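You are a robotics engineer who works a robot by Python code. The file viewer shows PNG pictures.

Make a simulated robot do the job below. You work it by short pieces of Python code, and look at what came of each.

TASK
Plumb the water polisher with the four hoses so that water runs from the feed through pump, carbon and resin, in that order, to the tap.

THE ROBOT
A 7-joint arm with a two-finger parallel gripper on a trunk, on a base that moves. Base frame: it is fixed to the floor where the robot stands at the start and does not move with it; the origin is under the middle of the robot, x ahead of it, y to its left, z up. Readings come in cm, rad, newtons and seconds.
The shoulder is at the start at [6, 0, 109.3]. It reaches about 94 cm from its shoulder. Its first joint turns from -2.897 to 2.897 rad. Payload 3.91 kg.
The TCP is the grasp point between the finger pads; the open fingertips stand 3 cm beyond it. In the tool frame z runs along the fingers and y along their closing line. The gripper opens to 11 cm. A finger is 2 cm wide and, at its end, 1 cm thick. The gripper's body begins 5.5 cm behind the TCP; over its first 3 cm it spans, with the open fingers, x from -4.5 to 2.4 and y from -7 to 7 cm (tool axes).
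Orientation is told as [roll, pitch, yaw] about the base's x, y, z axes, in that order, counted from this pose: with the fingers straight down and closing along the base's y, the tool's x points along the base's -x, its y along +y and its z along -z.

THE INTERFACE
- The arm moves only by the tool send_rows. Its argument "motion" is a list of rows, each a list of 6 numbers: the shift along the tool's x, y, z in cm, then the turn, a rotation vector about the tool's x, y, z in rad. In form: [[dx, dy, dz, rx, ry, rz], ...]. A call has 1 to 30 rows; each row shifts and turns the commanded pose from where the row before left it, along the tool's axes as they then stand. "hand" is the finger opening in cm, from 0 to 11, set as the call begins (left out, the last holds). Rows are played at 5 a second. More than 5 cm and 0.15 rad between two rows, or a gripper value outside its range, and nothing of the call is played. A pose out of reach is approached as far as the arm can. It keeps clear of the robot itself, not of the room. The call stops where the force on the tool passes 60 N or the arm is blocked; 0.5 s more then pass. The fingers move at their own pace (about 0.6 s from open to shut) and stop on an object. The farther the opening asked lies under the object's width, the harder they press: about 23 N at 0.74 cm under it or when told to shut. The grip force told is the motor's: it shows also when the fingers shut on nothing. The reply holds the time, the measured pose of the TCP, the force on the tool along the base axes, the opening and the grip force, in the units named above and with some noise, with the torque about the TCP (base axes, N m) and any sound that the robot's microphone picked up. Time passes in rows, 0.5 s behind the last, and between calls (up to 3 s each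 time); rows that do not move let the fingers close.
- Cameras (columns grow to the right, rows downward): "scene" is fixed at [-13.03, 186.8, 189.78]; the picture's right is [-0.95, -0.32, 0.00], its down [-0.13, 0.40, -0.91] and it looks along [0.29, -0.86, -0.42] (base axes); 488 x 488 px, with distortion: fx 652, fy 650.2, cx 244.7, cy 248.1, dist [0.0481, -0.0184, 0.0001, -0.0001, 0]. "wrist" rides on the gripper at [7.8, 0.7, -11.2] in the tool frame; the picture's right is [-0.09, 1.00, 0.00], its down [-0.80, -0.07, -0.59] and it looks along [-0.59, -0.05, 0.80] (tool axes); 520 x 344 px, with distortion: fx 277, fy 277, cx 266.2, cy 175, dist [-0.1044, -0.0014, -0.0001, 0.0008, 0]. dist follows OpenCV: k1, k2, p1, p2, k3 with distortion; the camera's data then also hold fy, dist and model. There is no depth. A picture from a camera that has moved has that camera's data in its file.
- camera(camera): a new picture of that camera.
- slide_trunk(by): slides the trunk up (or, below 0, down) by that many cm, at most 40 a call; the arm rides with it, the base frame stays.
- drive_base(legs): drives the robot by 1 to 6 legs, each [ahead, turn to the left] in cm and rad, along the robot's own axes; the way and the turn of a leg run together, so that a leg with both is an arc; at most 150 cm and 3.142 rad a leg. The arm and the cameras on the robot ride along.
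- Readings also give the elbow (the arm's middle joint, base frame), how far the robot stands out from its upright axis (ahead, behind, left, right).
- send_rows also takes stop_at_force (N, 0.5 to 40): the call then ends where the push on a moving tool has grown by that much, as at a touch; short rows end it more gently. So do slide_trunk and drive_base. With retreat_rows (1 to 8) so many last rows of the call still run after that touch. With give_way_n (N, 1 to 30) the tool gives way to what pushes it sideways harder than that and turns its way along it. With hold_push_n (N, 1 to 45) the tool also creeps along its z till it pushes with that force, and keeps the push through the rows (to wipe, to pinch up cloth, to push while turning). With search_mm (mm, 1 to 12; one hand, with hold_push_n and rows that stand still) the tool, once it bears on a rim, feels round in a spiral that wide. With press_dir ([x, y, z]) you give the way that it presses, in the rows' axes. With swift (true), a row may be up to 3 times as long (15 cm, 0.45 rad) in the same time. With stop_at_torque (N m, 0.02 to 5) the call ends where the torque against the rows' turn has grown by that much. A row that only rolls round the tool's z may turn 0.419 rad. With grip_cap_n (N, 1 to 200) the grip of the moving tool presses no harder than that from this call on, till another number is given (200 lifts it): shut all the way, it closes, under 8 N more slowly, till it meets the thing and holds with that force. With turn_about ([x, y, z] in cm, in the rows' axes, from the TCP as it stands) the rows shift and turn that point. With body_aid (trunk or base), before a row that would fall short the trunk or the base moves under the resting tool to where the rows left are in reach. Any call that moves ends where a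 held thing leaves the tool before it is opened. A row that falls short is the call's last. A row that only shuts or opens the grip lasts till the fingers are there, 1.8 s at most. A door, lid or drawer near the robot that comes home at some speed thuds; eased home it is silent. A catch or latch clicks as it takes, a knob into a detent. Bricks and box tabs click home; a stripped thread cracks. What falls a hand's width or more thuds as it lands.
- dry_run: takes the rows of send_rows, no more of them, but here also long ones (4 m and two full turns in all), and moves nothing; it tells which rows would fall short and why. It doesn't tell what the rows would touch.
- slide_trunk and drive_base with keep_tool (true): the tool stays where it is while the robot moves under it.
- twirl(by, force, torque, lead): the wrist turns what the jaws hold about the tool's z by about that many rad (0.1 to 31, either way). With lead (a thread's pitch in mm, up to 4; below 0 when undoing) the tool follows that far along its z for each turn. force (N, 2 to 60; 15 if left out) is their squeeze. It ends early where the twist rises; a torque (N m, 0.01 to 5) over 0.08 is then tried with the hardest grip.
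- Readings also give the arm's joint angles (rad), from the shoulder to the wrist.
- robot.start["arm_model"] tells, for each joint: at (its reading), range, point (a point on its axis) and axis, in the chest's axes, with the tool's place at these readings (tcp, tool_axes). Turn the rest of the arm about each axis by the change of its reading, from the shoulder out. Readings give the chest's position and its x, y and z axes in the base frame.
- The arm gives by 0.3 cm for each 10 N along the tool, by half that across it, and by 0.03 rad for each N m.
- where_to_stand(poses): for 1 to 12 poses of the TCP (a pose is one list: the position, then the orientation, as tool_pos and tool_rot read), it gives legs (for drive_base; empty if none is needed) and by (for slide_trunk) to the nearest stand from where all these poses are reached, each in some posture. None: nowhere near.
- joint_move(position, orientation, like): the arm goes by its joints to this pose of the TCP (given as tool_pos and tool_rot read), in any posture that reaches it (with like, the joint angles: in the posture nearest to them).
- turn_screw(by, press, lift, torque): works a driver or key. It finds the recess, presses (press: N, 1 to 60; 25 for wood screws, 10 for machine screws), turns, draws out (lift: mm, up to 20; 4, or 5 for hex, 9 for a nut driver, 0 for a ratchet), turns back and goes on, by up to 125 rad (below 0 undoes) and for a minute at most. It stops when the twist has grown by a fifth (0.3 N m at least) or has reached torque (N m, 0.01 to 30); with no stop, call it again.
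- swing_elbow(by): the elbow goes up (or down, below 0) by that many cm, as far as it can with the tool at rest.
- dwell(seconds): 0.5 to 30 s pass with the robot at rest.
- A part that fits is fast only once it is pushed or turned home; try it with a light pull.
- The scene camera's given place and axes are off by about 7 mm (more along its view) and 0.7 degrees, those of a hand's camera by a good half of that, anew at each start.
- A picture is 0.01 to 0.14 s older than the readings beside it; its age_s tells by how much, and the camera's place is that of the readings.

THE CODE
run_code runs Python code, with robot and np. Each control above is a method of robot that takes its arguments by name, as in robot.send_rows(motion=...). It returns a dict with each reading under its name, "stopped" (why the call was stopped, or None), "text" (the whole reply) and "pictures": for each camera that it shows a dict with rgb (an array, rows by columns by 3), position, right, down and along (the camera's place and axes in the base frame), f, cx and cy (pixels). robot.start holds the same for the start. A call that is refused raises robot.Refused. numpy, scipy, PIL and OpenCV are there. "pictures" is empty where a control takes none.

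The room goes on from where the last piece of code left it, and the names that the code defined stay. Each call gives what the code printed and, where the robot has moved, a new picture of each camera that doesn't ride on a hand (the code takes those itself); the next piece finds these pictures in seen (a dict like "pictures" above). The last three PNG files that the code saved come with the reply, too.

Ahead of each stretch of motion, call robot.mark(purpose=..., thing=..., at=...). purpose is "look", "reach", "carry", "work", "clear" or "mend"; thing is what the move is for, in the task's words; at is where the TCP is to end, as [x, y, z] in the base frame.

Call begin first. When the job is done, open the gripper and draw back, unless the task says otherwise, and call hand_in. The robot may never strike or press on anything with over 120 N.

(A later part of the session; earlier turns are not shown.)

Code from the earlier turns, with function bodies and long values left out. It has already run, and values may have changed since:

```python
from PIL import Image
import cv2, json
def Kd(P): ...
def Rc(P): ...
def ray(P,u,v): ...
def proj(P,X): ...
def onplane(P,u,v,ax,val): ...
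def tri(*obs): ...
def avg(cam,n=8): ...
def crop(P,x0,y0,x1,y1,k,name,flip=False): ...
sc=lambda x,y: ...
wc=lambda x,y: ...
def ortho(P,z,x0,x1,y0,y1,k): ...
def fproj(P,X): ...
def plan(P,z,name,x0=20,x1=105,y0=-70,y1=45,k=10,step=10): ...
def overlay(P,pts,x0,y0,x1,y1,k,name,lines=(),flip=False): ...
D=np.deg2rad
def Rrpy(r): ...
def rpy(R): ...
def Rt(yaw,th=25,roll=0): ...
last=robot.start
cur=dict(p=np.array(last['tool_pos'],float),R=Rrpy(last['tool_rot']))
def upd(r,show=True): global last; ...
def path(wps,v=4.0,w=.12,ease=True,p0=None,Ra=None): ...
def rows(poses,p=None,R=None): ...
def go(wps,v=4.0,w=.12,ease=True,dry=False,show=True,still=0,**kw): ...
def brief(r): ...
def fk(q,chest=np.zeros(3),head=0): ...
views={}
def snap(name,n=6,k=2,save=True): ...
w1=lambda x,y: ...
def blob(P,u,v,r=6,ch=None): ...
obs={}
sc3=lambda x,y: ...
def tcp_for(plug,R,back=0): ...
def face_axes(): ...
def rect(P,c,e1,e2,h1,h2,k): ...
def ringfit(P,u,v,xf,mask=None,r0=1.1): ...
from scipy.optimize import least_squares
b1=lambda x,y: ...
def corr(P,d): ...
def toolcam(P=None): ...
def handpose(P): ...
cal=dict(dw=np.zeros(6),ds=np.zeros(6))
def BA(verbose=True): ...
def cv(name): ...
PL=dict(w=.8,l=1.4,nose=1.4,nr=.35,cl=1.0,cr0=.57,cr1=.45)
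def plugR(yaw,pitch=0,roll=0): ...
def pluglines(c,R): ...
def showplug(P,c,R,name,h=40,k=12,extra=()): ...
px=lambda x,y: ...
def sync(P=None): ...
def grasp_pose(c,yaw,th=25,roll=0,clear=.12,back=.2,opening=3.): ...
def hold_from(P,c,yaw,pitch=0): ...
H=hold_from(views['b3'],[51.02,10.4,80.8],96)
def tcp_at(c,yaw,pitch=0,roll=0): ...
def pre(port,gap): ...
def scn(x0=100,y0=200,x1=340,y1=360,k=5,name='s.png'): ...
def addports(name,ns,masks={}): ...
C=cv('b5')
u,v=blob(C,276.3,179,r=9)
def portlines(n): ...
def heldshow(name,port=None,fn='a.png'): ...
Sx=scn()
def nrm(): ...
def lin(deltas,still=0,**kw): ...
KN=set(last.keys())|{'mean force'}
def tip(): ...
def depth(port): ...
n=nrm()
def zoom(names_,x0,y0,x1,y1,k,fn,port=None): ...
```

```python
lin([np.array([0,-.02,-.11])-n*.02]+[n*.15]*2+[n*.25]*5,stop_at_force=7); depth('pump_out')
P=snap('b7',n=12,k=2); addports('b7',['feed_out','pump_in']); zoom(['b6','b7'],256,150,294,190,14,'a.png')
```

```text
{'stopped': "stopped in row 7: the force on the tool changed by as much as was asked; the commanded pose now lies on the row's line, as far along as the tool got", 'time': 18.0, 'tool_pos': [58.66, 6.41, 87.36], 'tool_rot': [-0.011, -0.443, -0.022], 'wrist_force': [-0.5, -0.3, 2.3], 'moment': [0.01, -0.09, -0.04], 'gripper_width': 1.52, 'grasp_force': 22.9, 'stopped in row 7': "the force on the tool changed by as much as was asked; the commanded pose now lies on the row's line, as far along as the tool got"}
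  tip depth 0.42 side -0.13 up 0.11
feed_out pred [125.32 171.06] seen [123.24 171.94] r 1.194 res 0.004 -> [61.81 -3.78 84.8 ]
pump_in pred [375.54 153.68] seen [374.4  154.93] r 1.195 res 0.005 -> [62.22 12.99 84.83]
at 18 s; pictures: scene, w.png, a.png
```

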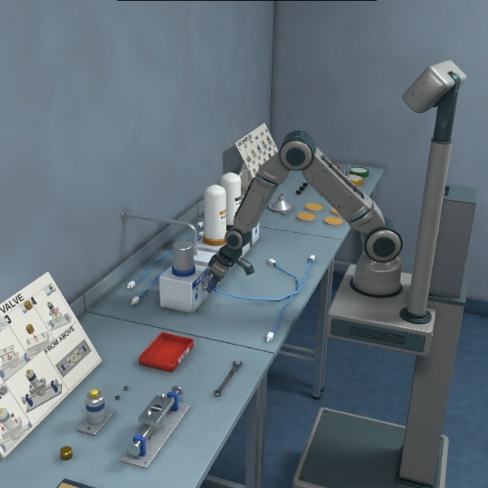

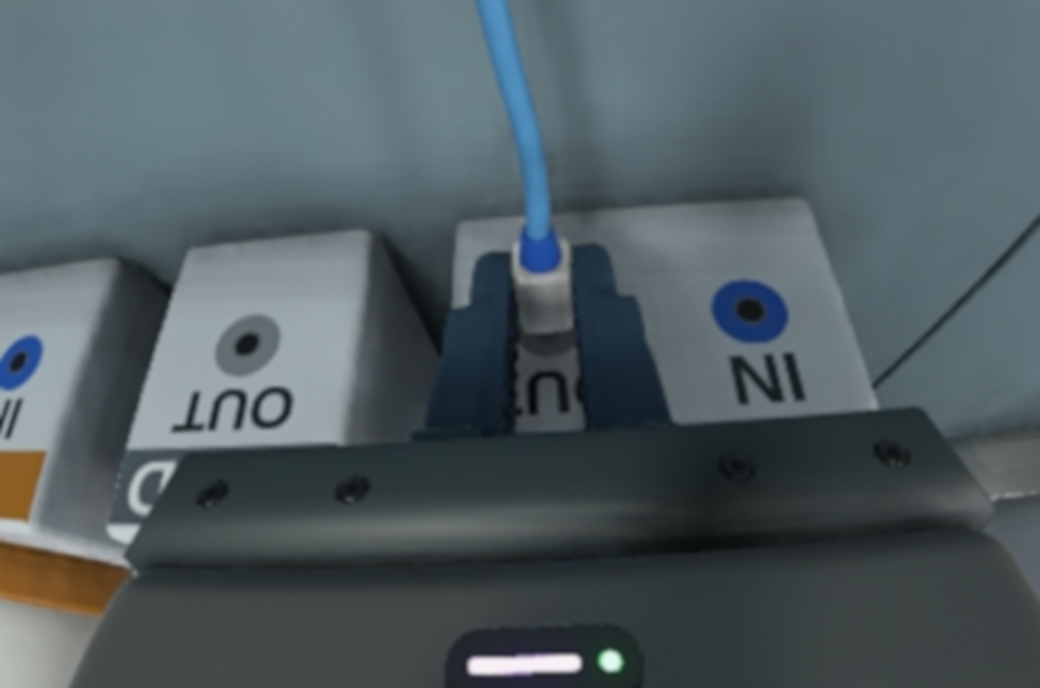

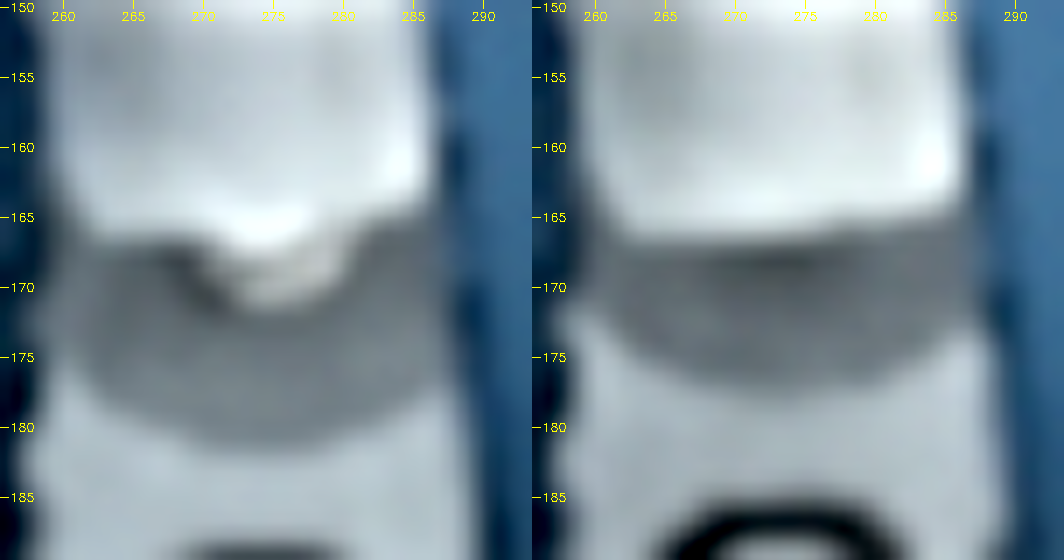

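```python
lin([n*.15+[0,0,.04]]+[n*.15]*9,stop_at_force=22); depth('pump_out')
P=snap('b8',n=12,k=2); addports('b8',['feed_out','pump_in']); zoom(['b7','b8'],250,108,294,190,10,'a.png')
```

```text
{'stopped': None, 'time': 20.2, 'tool_pos': [59.26, 6.51, 87.35], 'tool_rot': [-0.01, -0.42, -0.025], 'wrist_force': [-20.7, -0.1, 5.9], 'moment': [0.0, 0.34, -0.07], 'gripper_width': 1.52, 'grasp_force': 22.9, 'heard': 'snap'}
  tip depth 0.98 side -0.09 up -0.09
feed_out pred [119.78 169.29] seen [118.66 167.66] r 1.191 res 0.006 -> [61.81 -3.75 84.61]
pump_in pred [377.82 151.38] seen [376.53 149.62] r 1.201 res 0.004 -> [62.22 13.03 84.61]
at 20 s; pictures: scene, w.png, a.png
```

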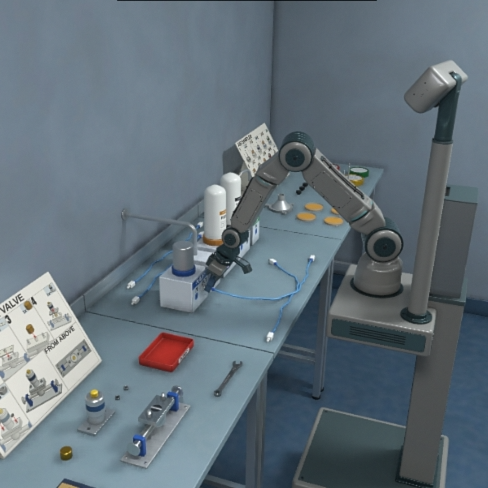

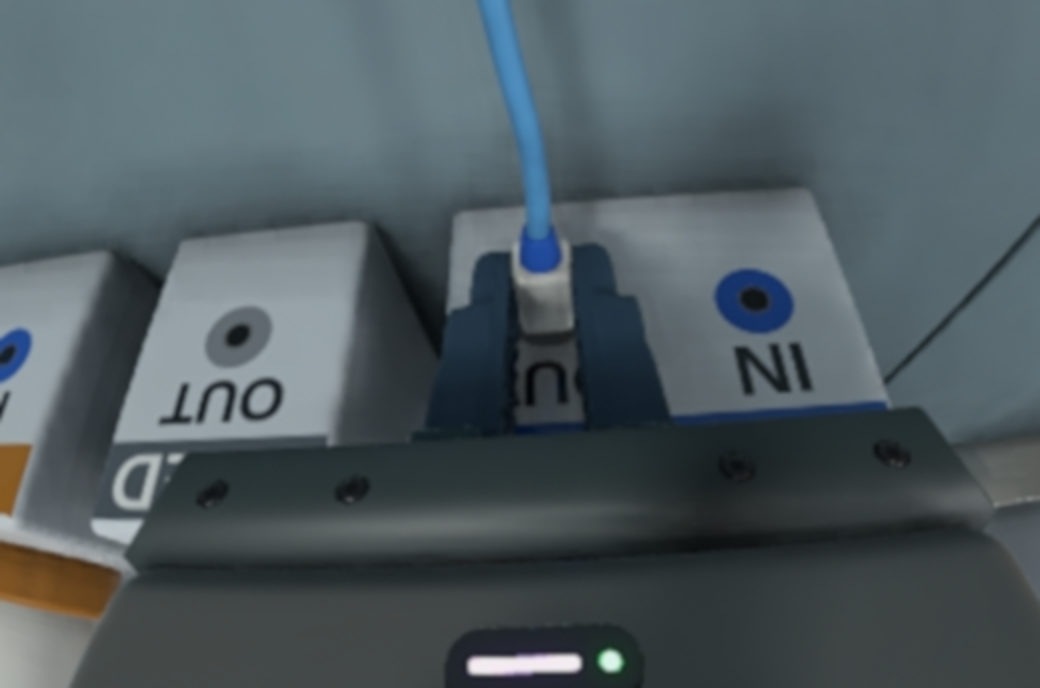

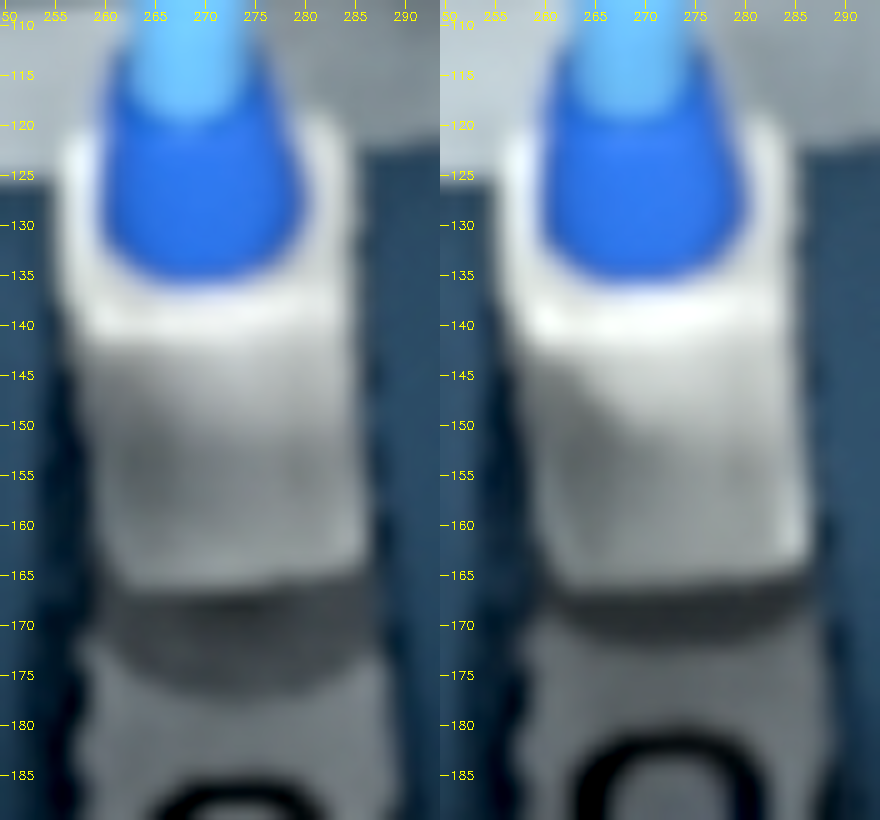

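```python
lin([-n*.22]*5,still=3); depth('pump_out')
P=snap('b9',n=8,save=False); zoom(['b8','b9'],250,108,294,190,10,'a.png')
Sx=scn(); plan(Sx,80.7,'p.png')
```

```text
{'stopped': None, 'time': 22.1, 'tool_pos': [59.15, 6.56, 87.36], 'tool_rot': [-0.009, -0.443, -0.025], 'wrist_force': [2.3, 0.9, 3.3], 'mean force': [1.35, 1.85, 2.26], 'moment': [0.0, -0.1, -0.01], 'gripper_width': 1.52, 'grasp_force': 22.8}
  tip depth 1.06 side -0.07 up 0.18
at 22 s; pictures: scene, a.png, s.png, p.png
```

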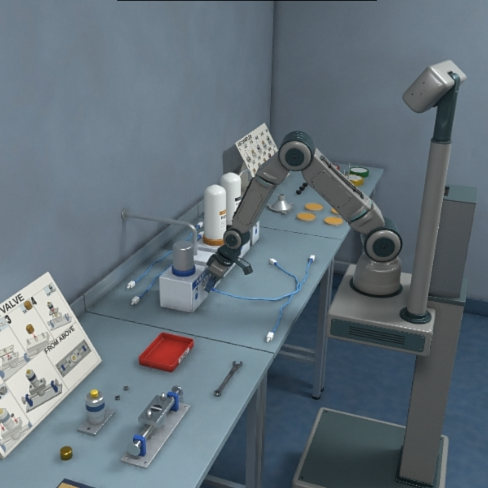

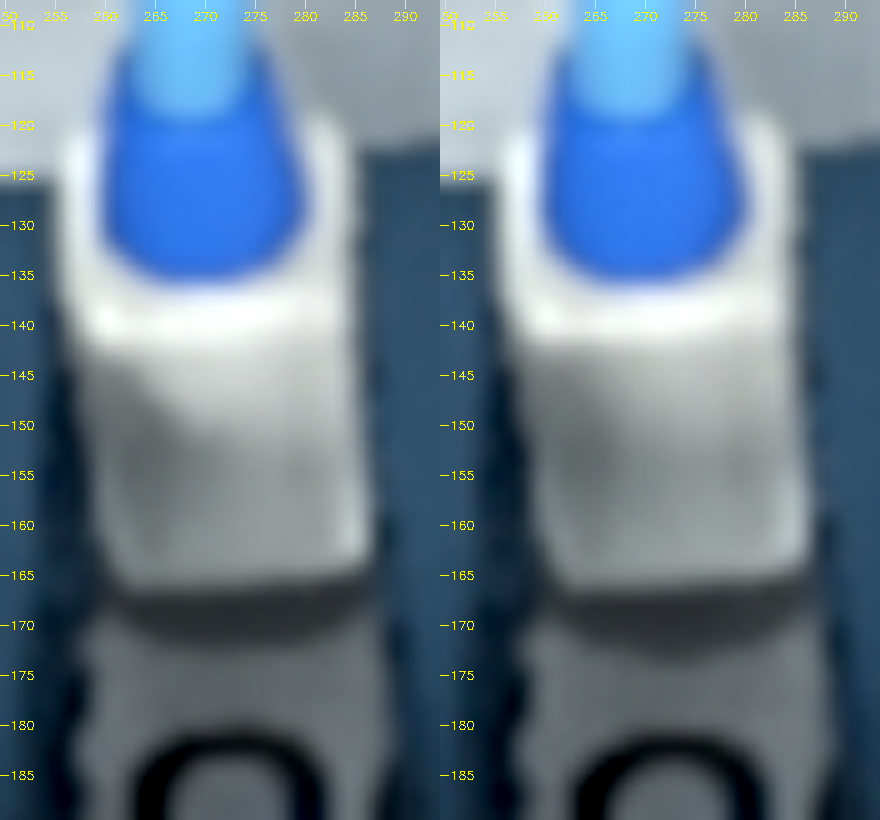

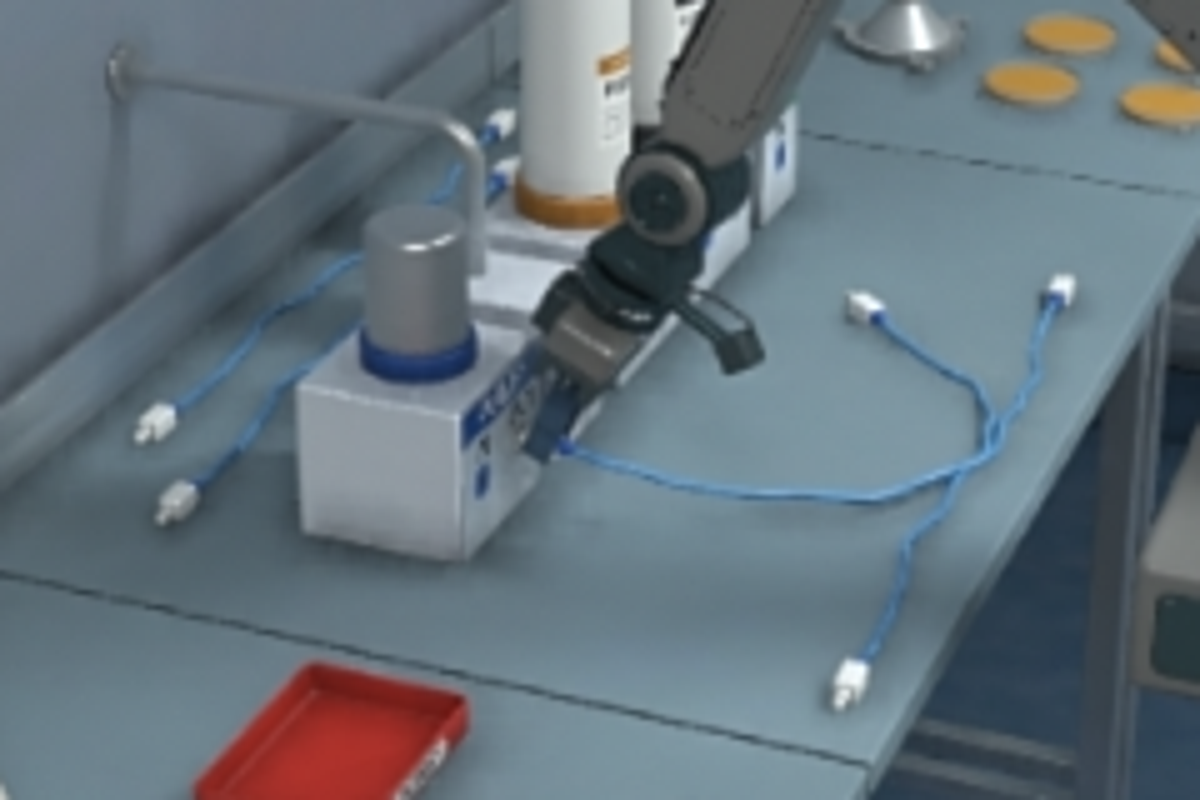

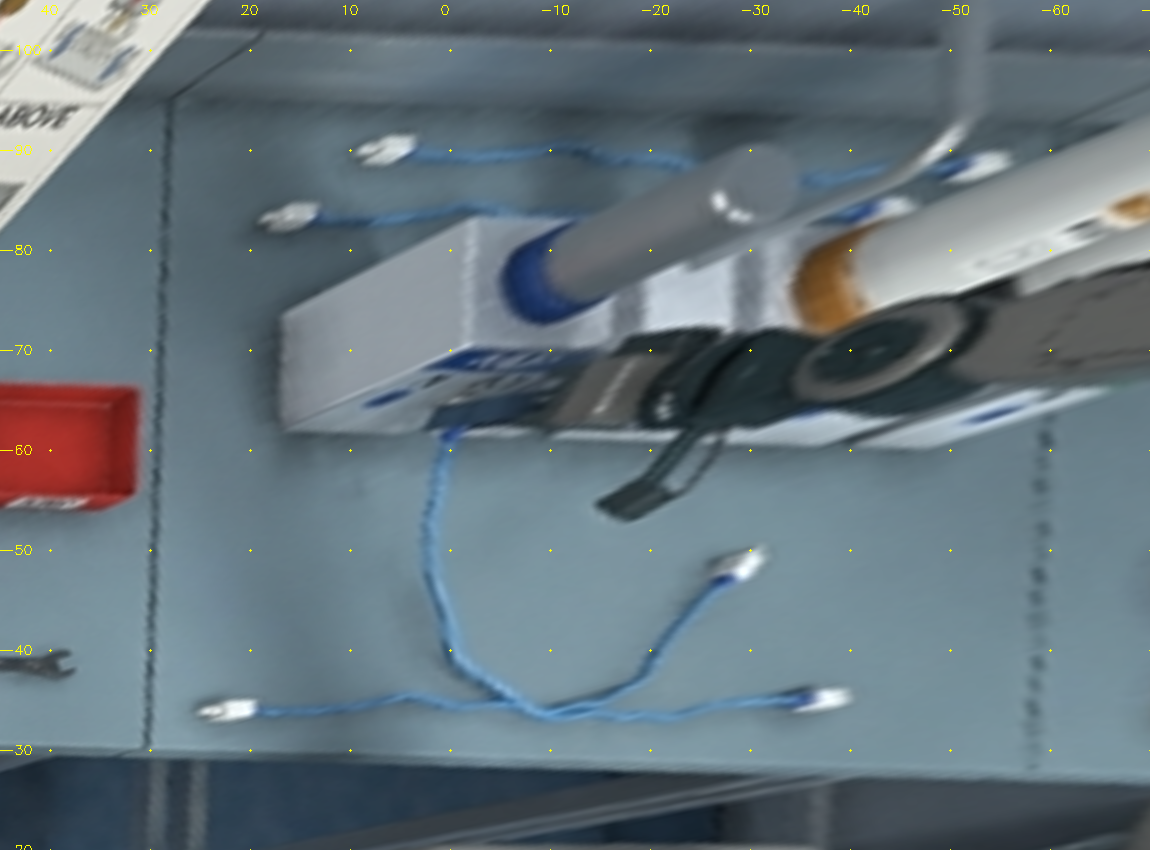

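```python
lin([-n*.11+[0,.02,.02]]*2,still=3); depth('pump_out')
P=snap('b10',n=8,save=False); zoom(['b8','b9','b10'],250,108,294,190,10,'a.png')
```

```text
{'stopped': None, 'time': 23.2, 'tool_pos': [59.13, 6.56, 87.35], 'tool_rot': [-0.009, -0.447, -0.022], 'wrist_force': [7.8, 0.7, 1.2], 'mean force': [7.08, 1.14, 0.65], 'moment': [0.03, -0.14, 0.06], 'gripper_width': 1.52, 'grasp_force': 22.7}
  tip depth 1.08 side -0.03 up 0.05
at 23 s; pictures: scene, a.png
```

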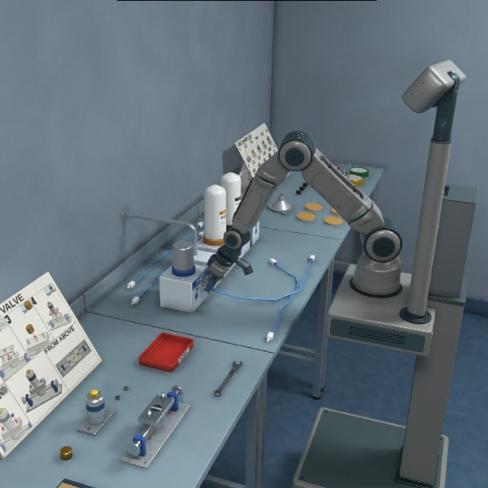

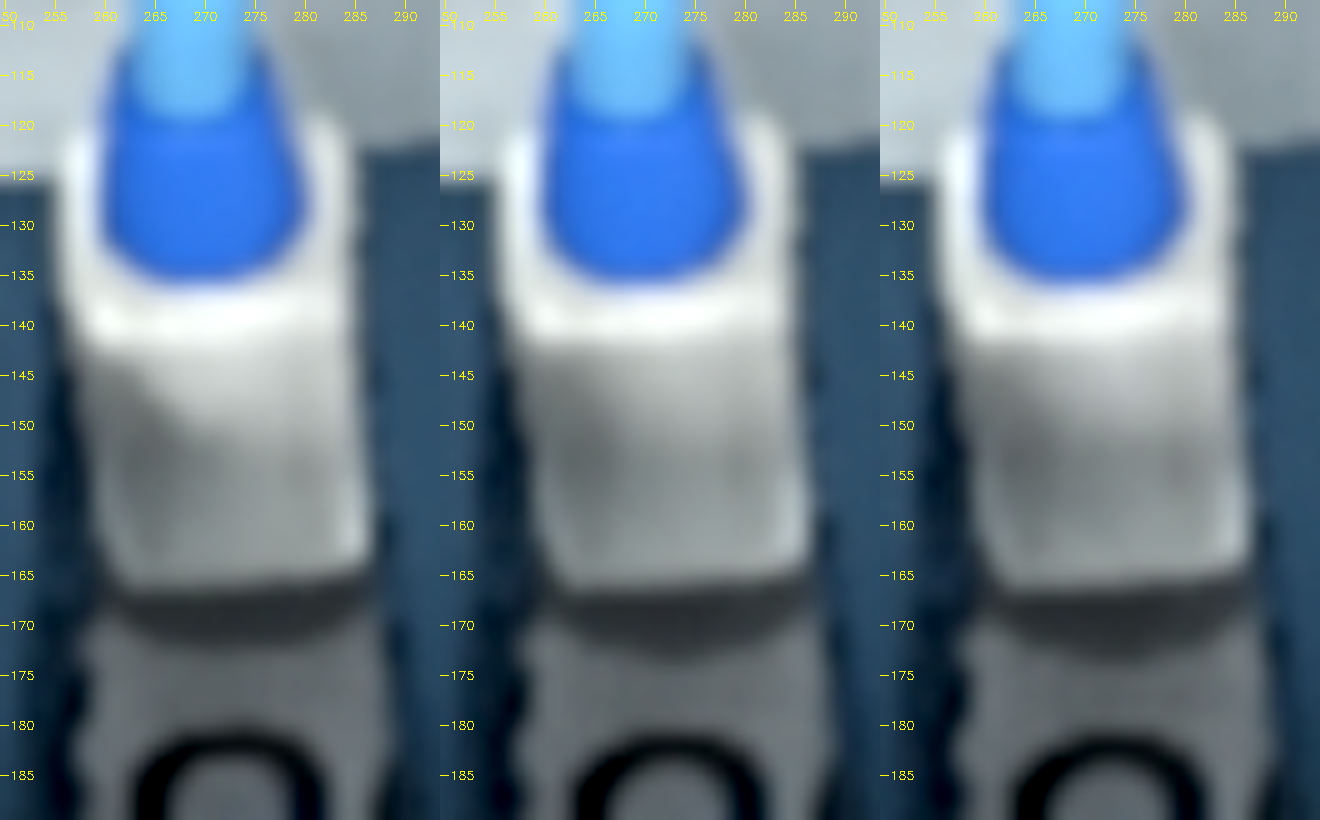

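```python
def release(next_wps,thing,at,hand=3.6,v=3.5,up=6.5,w=.12):
    robot.mark(purpose="clear",thing="the seated plug",at=(cur['p']-cur['R'][:,2]*up).tolist())
    p0=cur['p']-nrm()*.2; R=cur['R']
    ps=path([(p0-R[:,2]*up-nrm()*.5,R)]+next_wps,v,w,p0=p0,Ra=R)
    m=rows(ps,p0,R); k=next(i for i,(a,b) in enumerate(ps) if np.linalg.norm(a-p0)>up*.8)+1
    r=robot.send_rows(motion=[[0.]*6],hand=hand); upd(r,False)
    robot.mark(purpose="reach",thing=thing,at=[float(x) for x in at])
    for i in range(0,len(m),30):
        r=robot.send_rows(motion=m[i:i+30]); upd(r,False)
        if r['stopped']: break
    brief(r); sync(); print('  aim',ps[-1][0],'got',cur['p'])
ZT=79.93
PL.update(nose=1.25,nr=.38)
pg,Rg=grasp_pose([48.3,-28.8,80.72],-50)
release([([51,-10,95],Rt(-22,25)),(pg-Rg[:,2]*4.5,Rg)],"other plug of the first hose",pg)
P=snap('c1',k=3)
```

```text
{'stopped': None, 'time': 28.0, 'tool_pos': [45.94, -26.37, 87.27], 'tool_rot': [-0.006, -0.428, -0.875], 'wrist_force': [-0.7, 0.3, 0.0], 'moment': [-0.01, 0.02, -0.01], 'gripper_width': 3.58, 'grasp_force': 0.1, 'joint angles': [0.328, 0.634, -0.223, 2.201, 0.4, -0.084, -0.01], 'elbow': [29.85, -9.14, 138.04], "joints allow a turn about the tool's z of": [4.189, -5.061], 'trunk travel left (down, up)': [-53.8, 7.2], 'robot x, y, heading': [-0.22, -0.39, 0.002], 'chest position': [0.03, 0.03, 109.21]}
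  aim [ 46.21 -26.31  87.27] got [ 46.   -26.25  87.34]
at 28 s; pictures: scene, w.png
```

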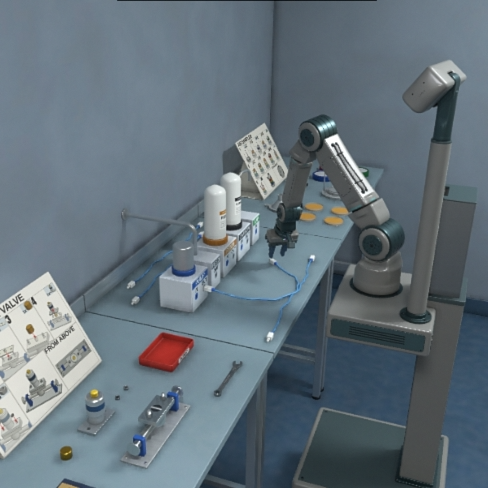

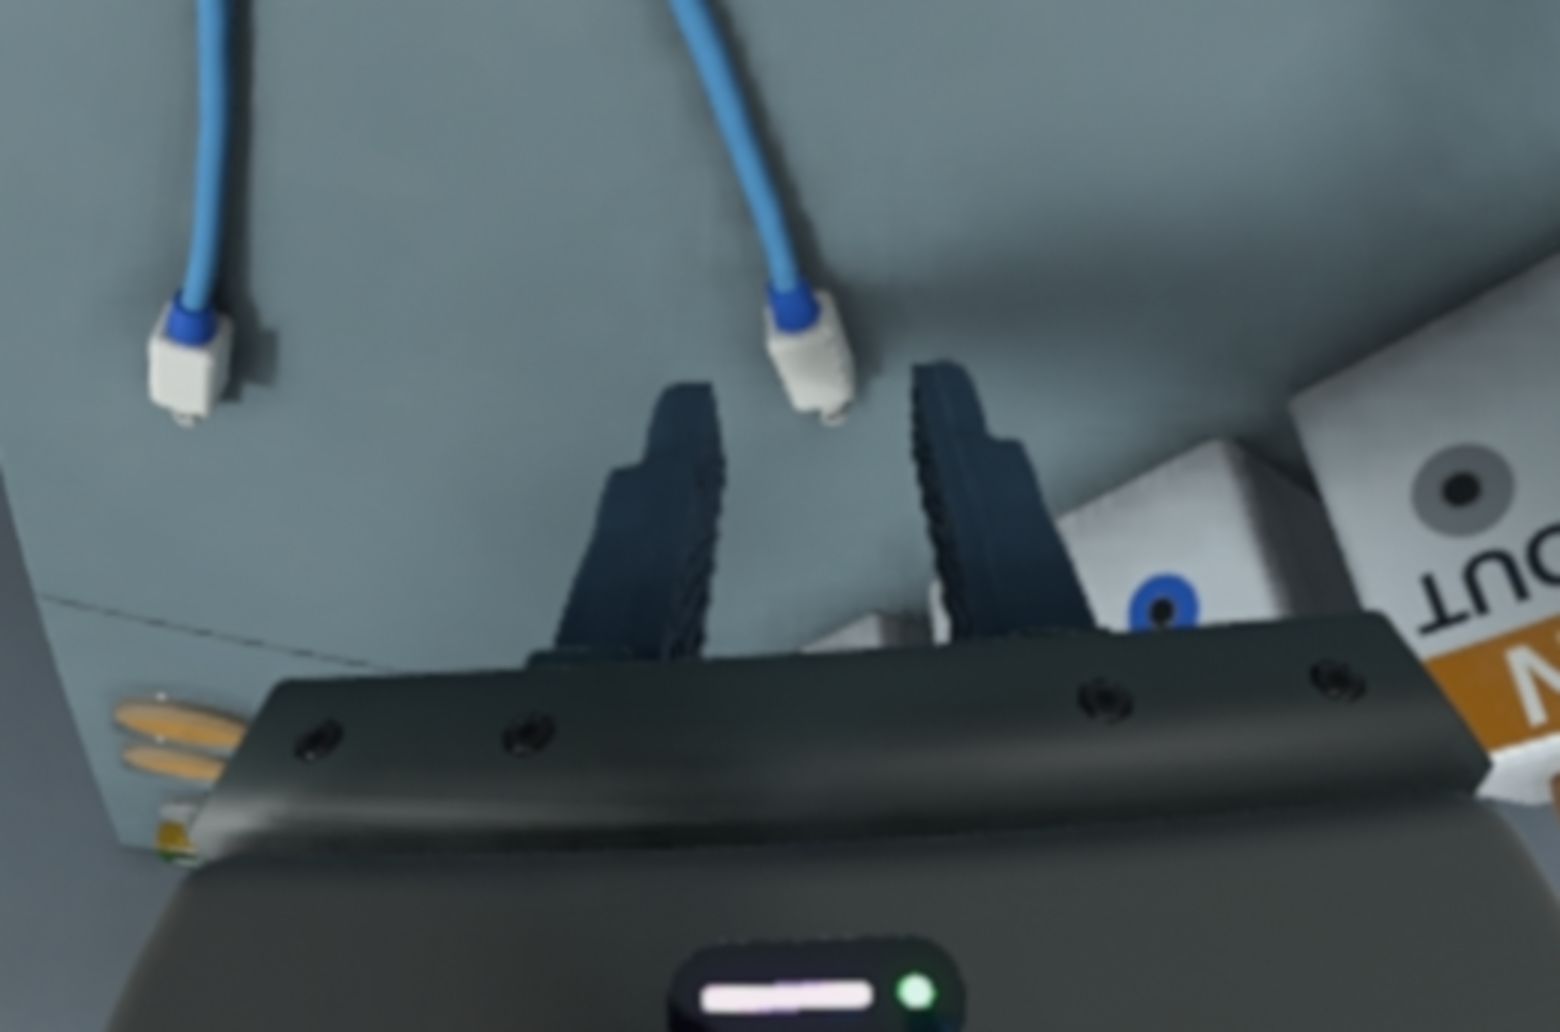

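```python
from scipy.optimize import minimize
def parts(c,R):
    w,l=PL['w'],PL['l']; e=.14; t=np.linspace(0,2*np.pi,20,endpoint=False); ci=np.c_[np.cos(t),np.sin(t)]
    body=np.array([[sx*(l-(e if k!=0 else 0)*.6),sy*(w-(e if k!=1 else 0)),sz*(w-(e if k!=2 else 0))] for sx in(-1,1) for sy in(-1,1) for sz in(-1,1) for k in range(3)])
    cy=lambda x0,r0,x1,r1:np.r_[np.c_[np.full(20,x0),ci*r0],np.c_[np.full(20,x1),ci*r1]]
    return [c+a@R.T for a in(cy(l,PL['nr'],l+PL['nose'],PL['nr']),body,cy(-l,PL['cr0'],-l-PL['cl'],PL['cr1']),cy(-l-PL['cl'],.3,-l-PL['cl']-1.2,.3))]
def labels(C,c,R,x0,y0,h,k=4):
    im=np.zeros((2*h*k,2*h*k),np.uint8)
    for X,v in zip(parts(c,R),(1,1,2,3)):
        uv=(fproj(C,X)+.5-[x0,y0])*k-.5; cv2.fillConvexPoly(im,cv2.convexHull(np.round(uv*16).astype(np.int32)),v,cv2.LINE_8,4)
    return np.stack([cv2.GaussianBlur(cv2.resize((im==v).astype(np.float32),(2*h,2*h),interpolation=cv2.INTER_AREA),(0,0),.9) for v in(1,2,3)],-1)
def fitplug(name,c0,yaw0,h=36,free_z=False,fn='a.png',rolls=(0,-25,25),valid=None):
    C=cv(name); u,v=np.round(fproj(C,np.array(c0,float))[0]).astype(int); x0,y0=max(0,u-h),max(0,v-h)
    I=C['rgb'][y0:y0+2*h,x0:x0+2*h].astype(np.float32)
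    bg=np.median(I.reshape(-1,3),0)
    F=np.stack([np.clip((I[...,0]/(I[...,2]+1)-bg[0]/bg[2])/(1.0-bg[0]/bg[2]),0,1)*(I[...,0]>45), np.clip(((I[...,2]-I[...,1])/(I[...,2]+8)-.1)/.4,0,1)],-1)
    def pose(x):
        r=D(x[3]); z=ZT+(PL['w']-.1)*(abs(np.cos(r))+abs(np.sin(r)))+.1+abs(np.sin(D(x[4])))*PL['l']+(x[5] if free_z else 0)
        return np.array([x[0],x[1],z]),plugR(x[2],x[4],x[3])
    def cost(x):
        L=labels(C,*pose(x),x0,y0,h); return ((L[...,0]-F[...,0])**2).sum()+((L[...,1]+.4*L[...,2]-F[...,1])**2*(1-L[...,2])).sum()+(x[4]/3)**2
    best=None
    for r0 in rolls:
        x=np.array([c0[0],c0[1],yaw0,r0,0,0.])
        for rep in range(2):
            s=minimize(cost,x,method='Nelder-Mead',options=dict(initial_simplex=np.r_[[x],x+np.diag([.3,.3,8,12,3,.2])/(1+rep)],maxfev=350)); x=s.x
        if best is None or s.fun<best.fun: best=s
    c,R=pose(best.x); print('plug',c,'yaw roll pitch',best.x[2:5],'cost',round(best.fun,1))
    showplug(C,c,R,fn,h=h,k=12)
    return c,best.x[2],best.x[3],best.x[4]
PL.update(cr0=.56,cr1=.43)
print(fitplug('b1',[51.1,10.35,80.75],96,fn='c.png',rolls=(0,)))
fA=fitplug('c1',[35.2,-37.6,80.75],-88,fn='b.png')
f=fitplug('c1',[48.5,-28.9,80.75],-40)
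```

```text
plug [51.07 10.45 80.74] yaw roll pitch [95.73 -0.68  0.08] cost 164.8
(array([51.07, 10.45, 80.74]), np.float64(95.73062613178485), np.float64(-0.6773081102486802), np.float64(0.08410243609926513))
plug [ 35.34 -37.35  80.82] yaw roll pitch [-91.73  -8.15   0.  ] cost 92.0
plug [ 48.31 -29.15  80.78] yaw roll pitch [-40.9   -3.52  -0.23] cost 61.2
at 28 s; pictures: c.png, b.png, a.png
```

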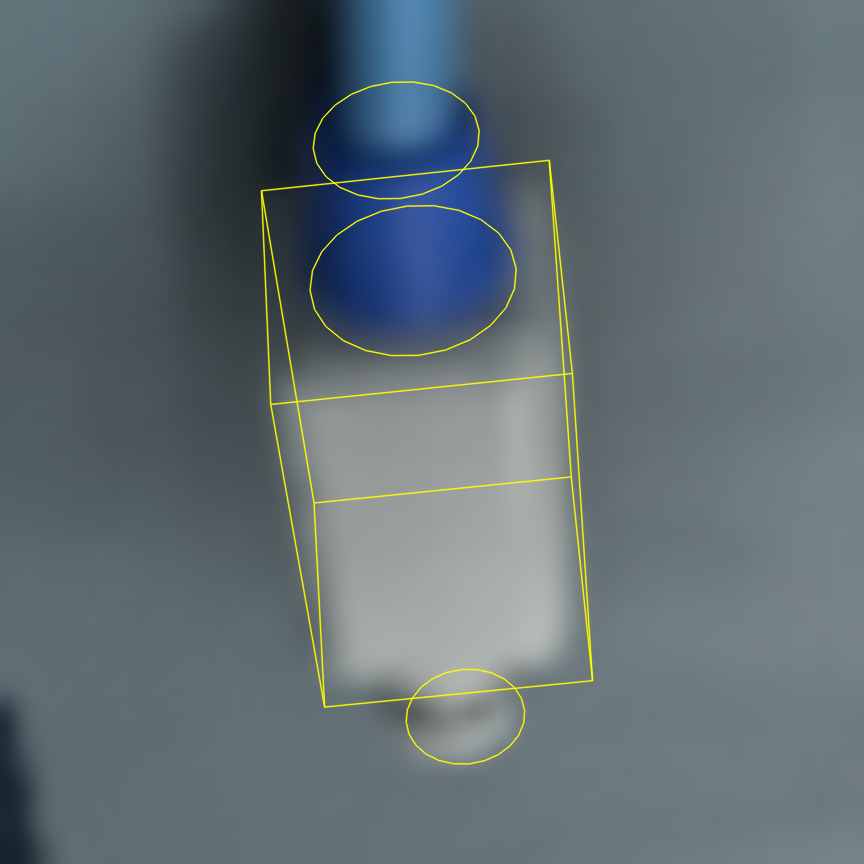

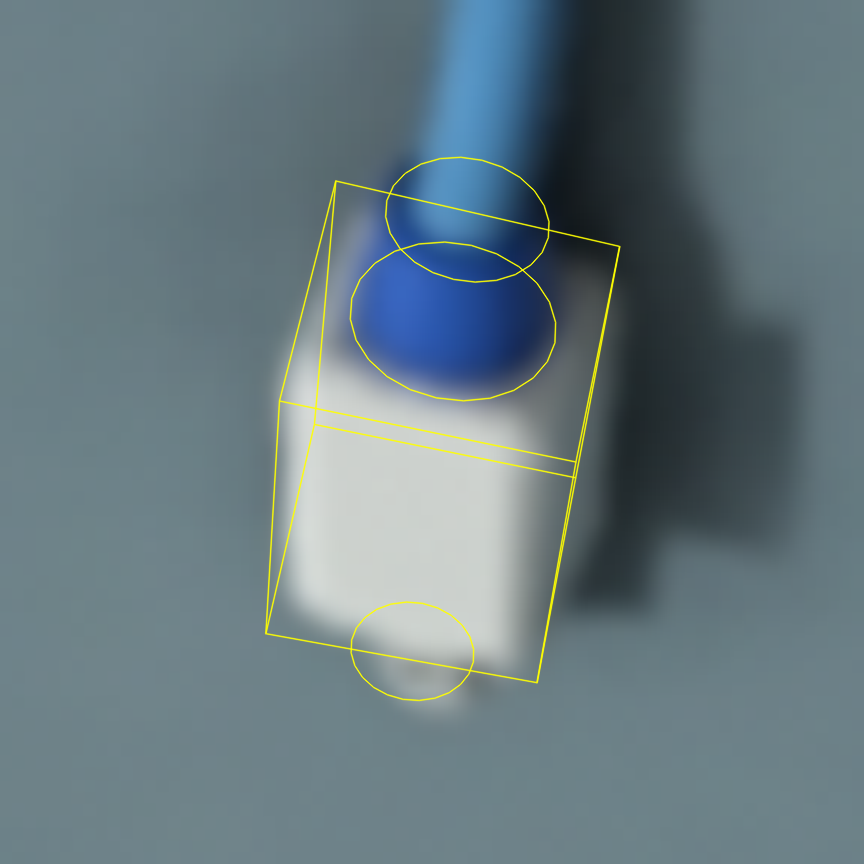

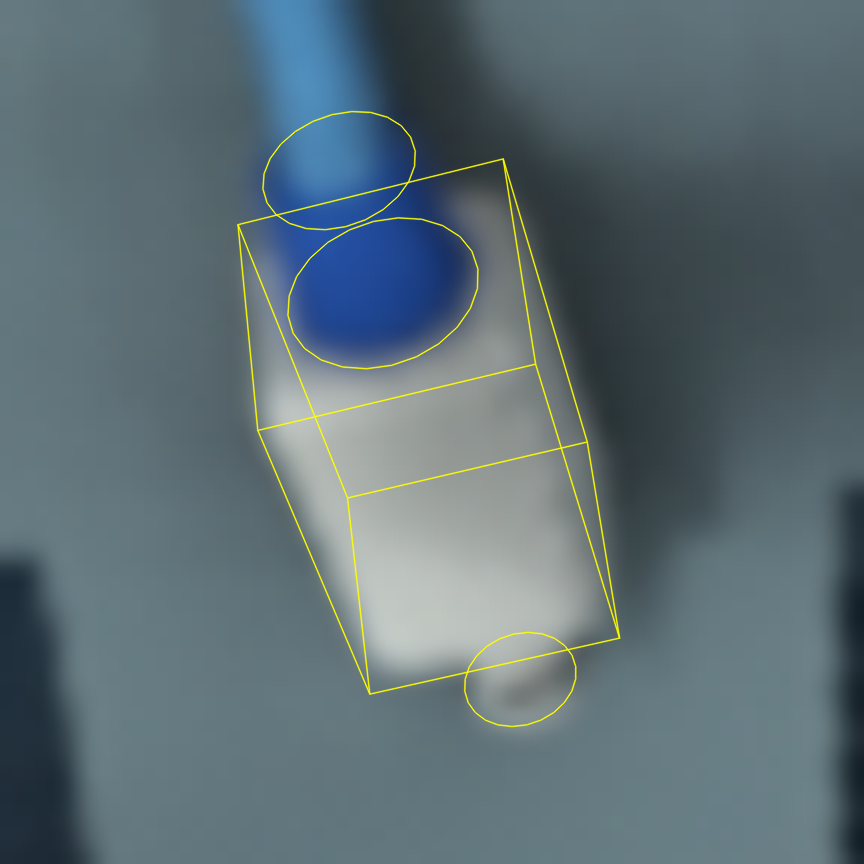

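```python
def grab(c,yaw,name,thing,th=25,roll=0,clear=.16,hand=3.2,back=.15):
    pg,Rg=grasp_pose(c,yaw,th,roll,clear=clear,back=back,opening=hand)
    robot.mark(purpose="reach",thing=thing,at=pg.tolist())
    r=go([(pg-Rg[:,2]*1.6,Rg),(pg,Rg)],v=1.2,w=.06,hand=hand,stop_at_force=4,show=False)
    print('  stopped',r['stopped'],r['wrist_force'],r['tool_pos'],sync())
    if r['stopped']: snap(name,k=3); return False
    r=robot.send_rows(motion=[[0]*6],hand=0); upd(r,False); brief(r); snap(name,n=10,k=2); sync(); return True
sync(views['c1'])
grab(f[0],-40.5,'c2',"other plug of the first hose")
zoom(['b3','c2'],245,105,300,180,11,'a.png')
```

```text
aim [ 47.32 -28.31  83.23] err [-0.16 -0.1   0.05] rot err [-0.22 -0.09 -0.11]
  stopped None [-0.1, -0.1, 0.9] [47.16, -28.41, 83.28] [ 47.14 -28.34  83.17]
{'stopped': None, 'time': 31.1, 'tool_pos': [47.15, -28.4, 83.26], 'tool_rot': [-0.002, -0.438, -0.708], 'wrist_force': [-0.1, 0.1, -0.2], 'mean force': [0.15, 0.24, -0.21], 'moment': [-0.03, 0.01, 0.0], 'gripper_width': 1.51, 'grasp_force': 23.4, 'joint angles': [0.557, 0.747, -0.03, 2.131, 0.215, -0.176, -0.086], 'elbow': [30.24, -15.08, 134.59], "joints allow a turn about the tool's z of": [5.061, -5.236], 'trunk travel left (down, up)': [-53.8, 7.2], 'robot x, y, heading': [-0.22, -0.39, 0.002], 'chest position': [0.02, 0.03, 109.21]}
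at 31 s; pictures: scene, w.png, a.png
```

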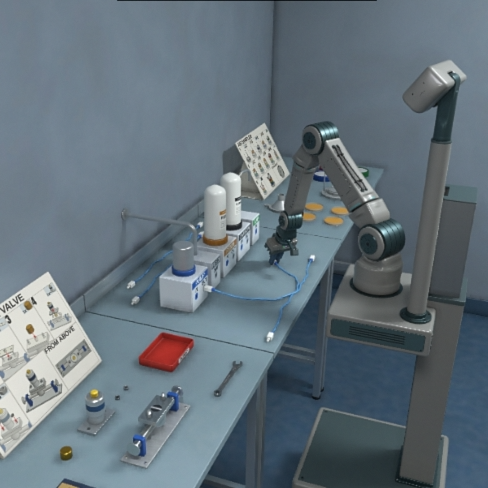

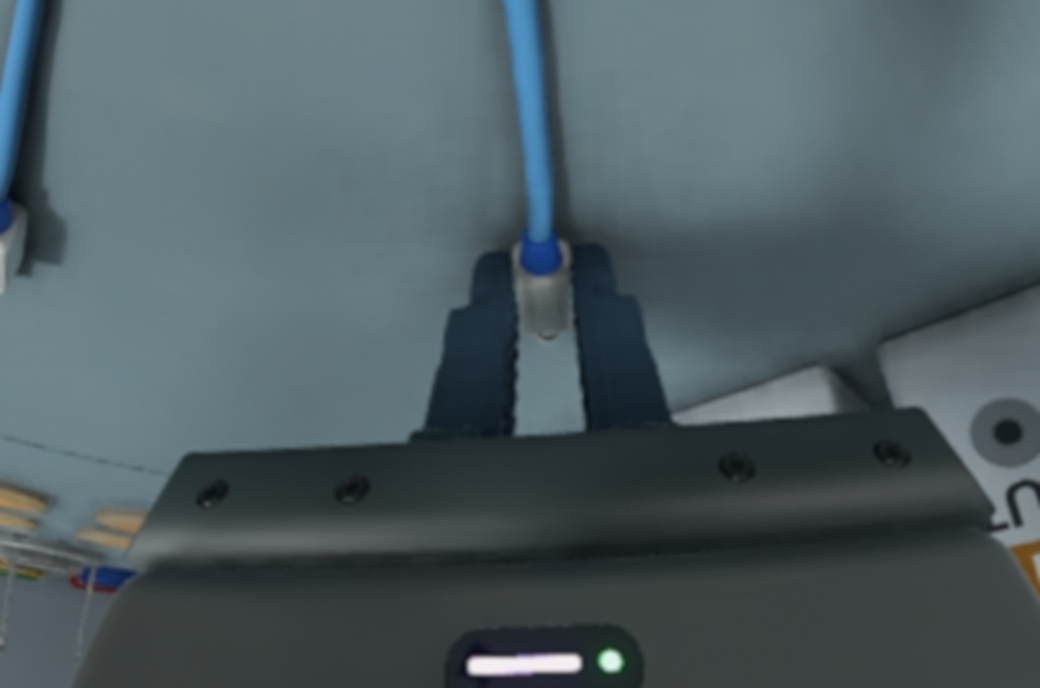

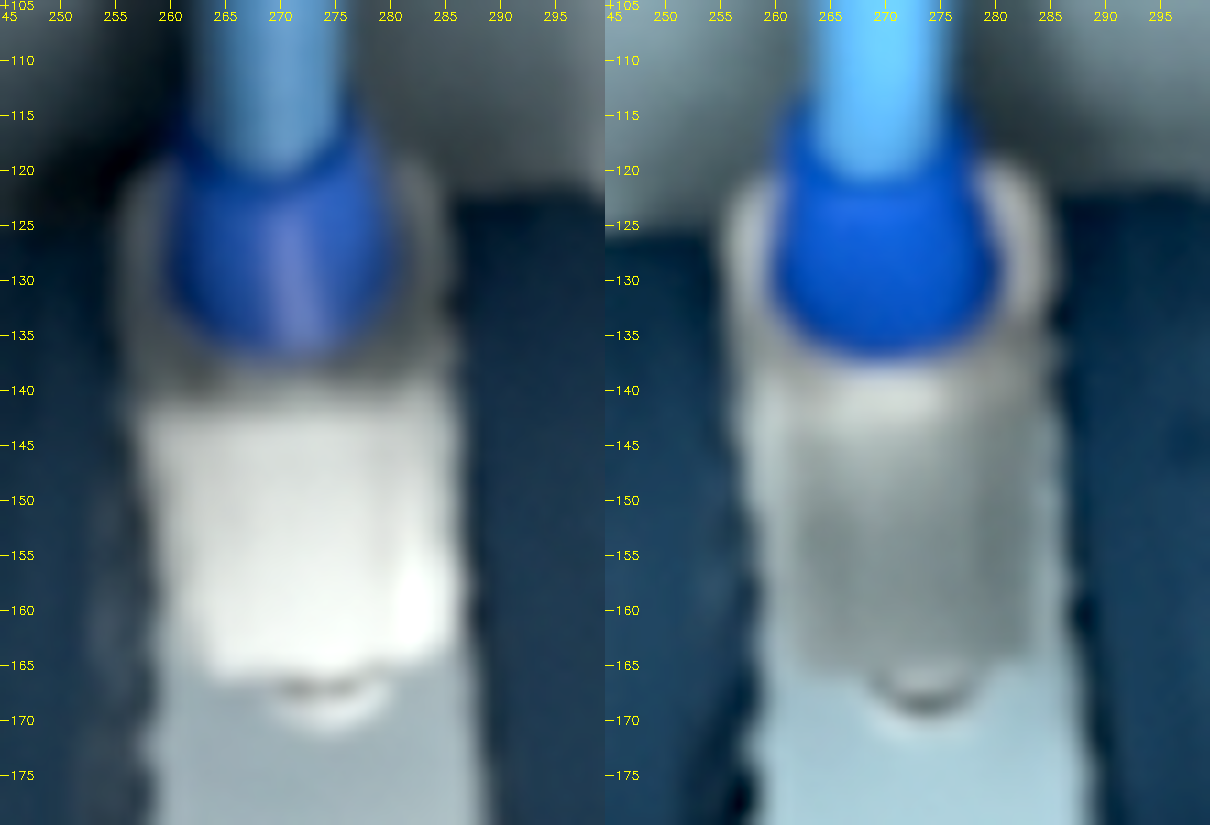

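```python
for nm in['b6','b7','b8']:
    for pn in ['feed_out','pump_in']: pass
for pn in ['feed_out','pump_in']: obs[pn].pop('b8',None)
addports('c1',['res_out'])
BA(False)
def locate(name,ns,holes=(),verbose=True):
    """shift of this picture's camera that makes the seen ports agree with the map"""
    C=cv(name); o=[]
    for pn in ns:
        X=cal['ports'][pn]; q=ringfit(C,*fproj(C,X)[0],X[0],r0=1.19); o.append((X,np.array(q[0])))
    for pn in holes:
        X=cal['ports'][pn]; o.append((X,np.array(blob(C,*fproj(C,X)[0],r=9))))
    def res(d):
        Q=dict(C); Q['position']=C['position']+d
        return np.concatenate([(fproj(Q,X)[0]-uv)/.3 for X,uv in o]+[d/.08])
    s=least_squares(res,np.zeros(3))
    if verbose: print('  cam shift',s.x,'res px',res(s.x)[:-3]*.3)
    return s.x
def port_in_hand(name,port,d):
    p,R=handpose(views[name]); return R.T@(cal['ports'][port]-(p+d))
for nm in['b5','b6','b7','b8','b9','b10']:
    d=locate(nm,['feed_out','pump_in'],verbose=False); q=port_in_hand(nm,'pump_out',d); print(nm,d,H['R'].T@(q-H['c']))
```

```text
res_out pred [488.29 161.07] seen [486.78 162.91] r 1.187 res 0.002 -> [ 61.41 -20.44  84.83]
dw [-0.25 -0.11  0.07] [ 0.25 -0.13  0.02] sd [0.05 0.08 0.06] [0.07 0.09 0.06] ds [ 0.53 -0.07  0.37] [ 0.17 -0.02  0.61] face 61.858589712107694 1.3775427615501177 84.81752073768837 [0.04 0.   0.09]
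{'tap_in': array([ 60.76, -45.55,  84.82]), 'carb_out': array([ 61.01, -35.31,  84.82]), 'carb_in': array([ 61.16, -28.95,  84.82]), 'res_out': array([ 61.37, -20.4 ,  84.82]), 'res_in': array([ 61.52, -13.97,  84.82]), 'feed_out': array([61.77, -3.72, 84.82]), 'pump_out': array([62.02,  6.58, 84.82]), 'pump_in': array([62.17, 12.98, 84.82])}
b5 [ 0.04 -0.11  0.06] [ 4.71  0.07 -0.01]
b6 [-0.02  0.02  0.05] [2.67 0.04 0.03]
b7 [ 0.04  0.02 -0.06] [2.14 0.03 0.02]
b8 [ 0.06 -0.02  0.13] [1.56 0.03 0.01]
b9 [-0.03 -0.02 -0.13] [1.57 0.01 0.02]
b10 [-0.06 -0.07  0.01] [1.58 0.02 0.02]
at 31 s; pictures: none, as the robot has not moved
```

```python
H0=dict(c=H['c']+H['R']@np.array([0,.02,.02]),R=H['R'].copy())
SEAT=1.57; MOUTH=2.67
H=dict(c=H0['c']+H0['R']@np.array([.04,0,.04]),R=H0['R'].copy())
def pre(port,gap): return tcp_at(cal['ports'][port]-nrm()*(MOUTH+gap),-np.degrees(cal['fy']))
robot.mark(purpose="carry",thing="first hose's other plug to carbon IN",at=pre('carb_in',-1.1)[0].tolist())
go([tcp_at([49.3,-29.6,83.6],-34),tcp_at([53.5,-29.1,85.2],-10),pre('carb_in',1.5)],v=2.2,w=.1)
P=snap('c3',n=10,k=2); sync(P)
def aim(name,port,ns,holes=None):
    d=locate(name,ns,holes=[port] if holes is None else holes); q=H['R'].T@(port_in_hand(name,port,d)-H['c'])
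    p,R=handpose(views[name]); ax=R@H['R']; dw=ax@q; n=nrm(); along=dw@n
    # sideways error of the nose against the port's axis
    e=ax@(q-np.array([MOUTH-.3,0,0])); e=e-n*(e@n)
    print('  port in plug frame',q,'side error',e,'to seat',round(along-SEAT,2),'axis',ax[:,0]); return e,along-SEAT
e,dist=aim('c3','carb_in',['carb_out','res_out'])
zoom(['b5','c3'],245,105,300,200,10,'a.png')
```

```text
{'stopped': None, 'time': 33.3, 'tool_pos': [55.78, -28.88, 87.45], 'tool_rot': [-0.002, -0.446, -0.022], 'wrist_force': [0.2, 0.5, -0.5], 'moment': [0.05, -0.01, -0.05], 'gripper_width': 1.51, 'grasp_force': 23.0, 'joint angles': [0.932, 0.81, 0.422, 1.848, -0.208, 0.166, -0.466], 'elbow': [25.18, -23.1, 132.92], "joints allow a turn about the tool's z of": [4.712, -3.491], 'trunk travel left (down, up)': [-53.8, 7.2], 'robot x, y, heading': [-0.22, -0.39, 0.002], 'chest position': [0.02, 0.01, 109.21]}
  aim [ 55.7  -28.87  87.29] err [ 0.08 -0.01  0.16] rot err [ 0.13 -0.19  0.12]
  cam shift [ 0.1   0.06 -0.01] res px [ 0.2   0.23 -0.03  0.63 -0.1  -0.83]
  port in plug frame [ 4.04  0.01 -0.02] side error [ 0.    0.02 -0.02] to seat 2.47 axis [ 1.   -0.02  0.  ]
at 33 s; pictures: scene, w.png, a.png
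```

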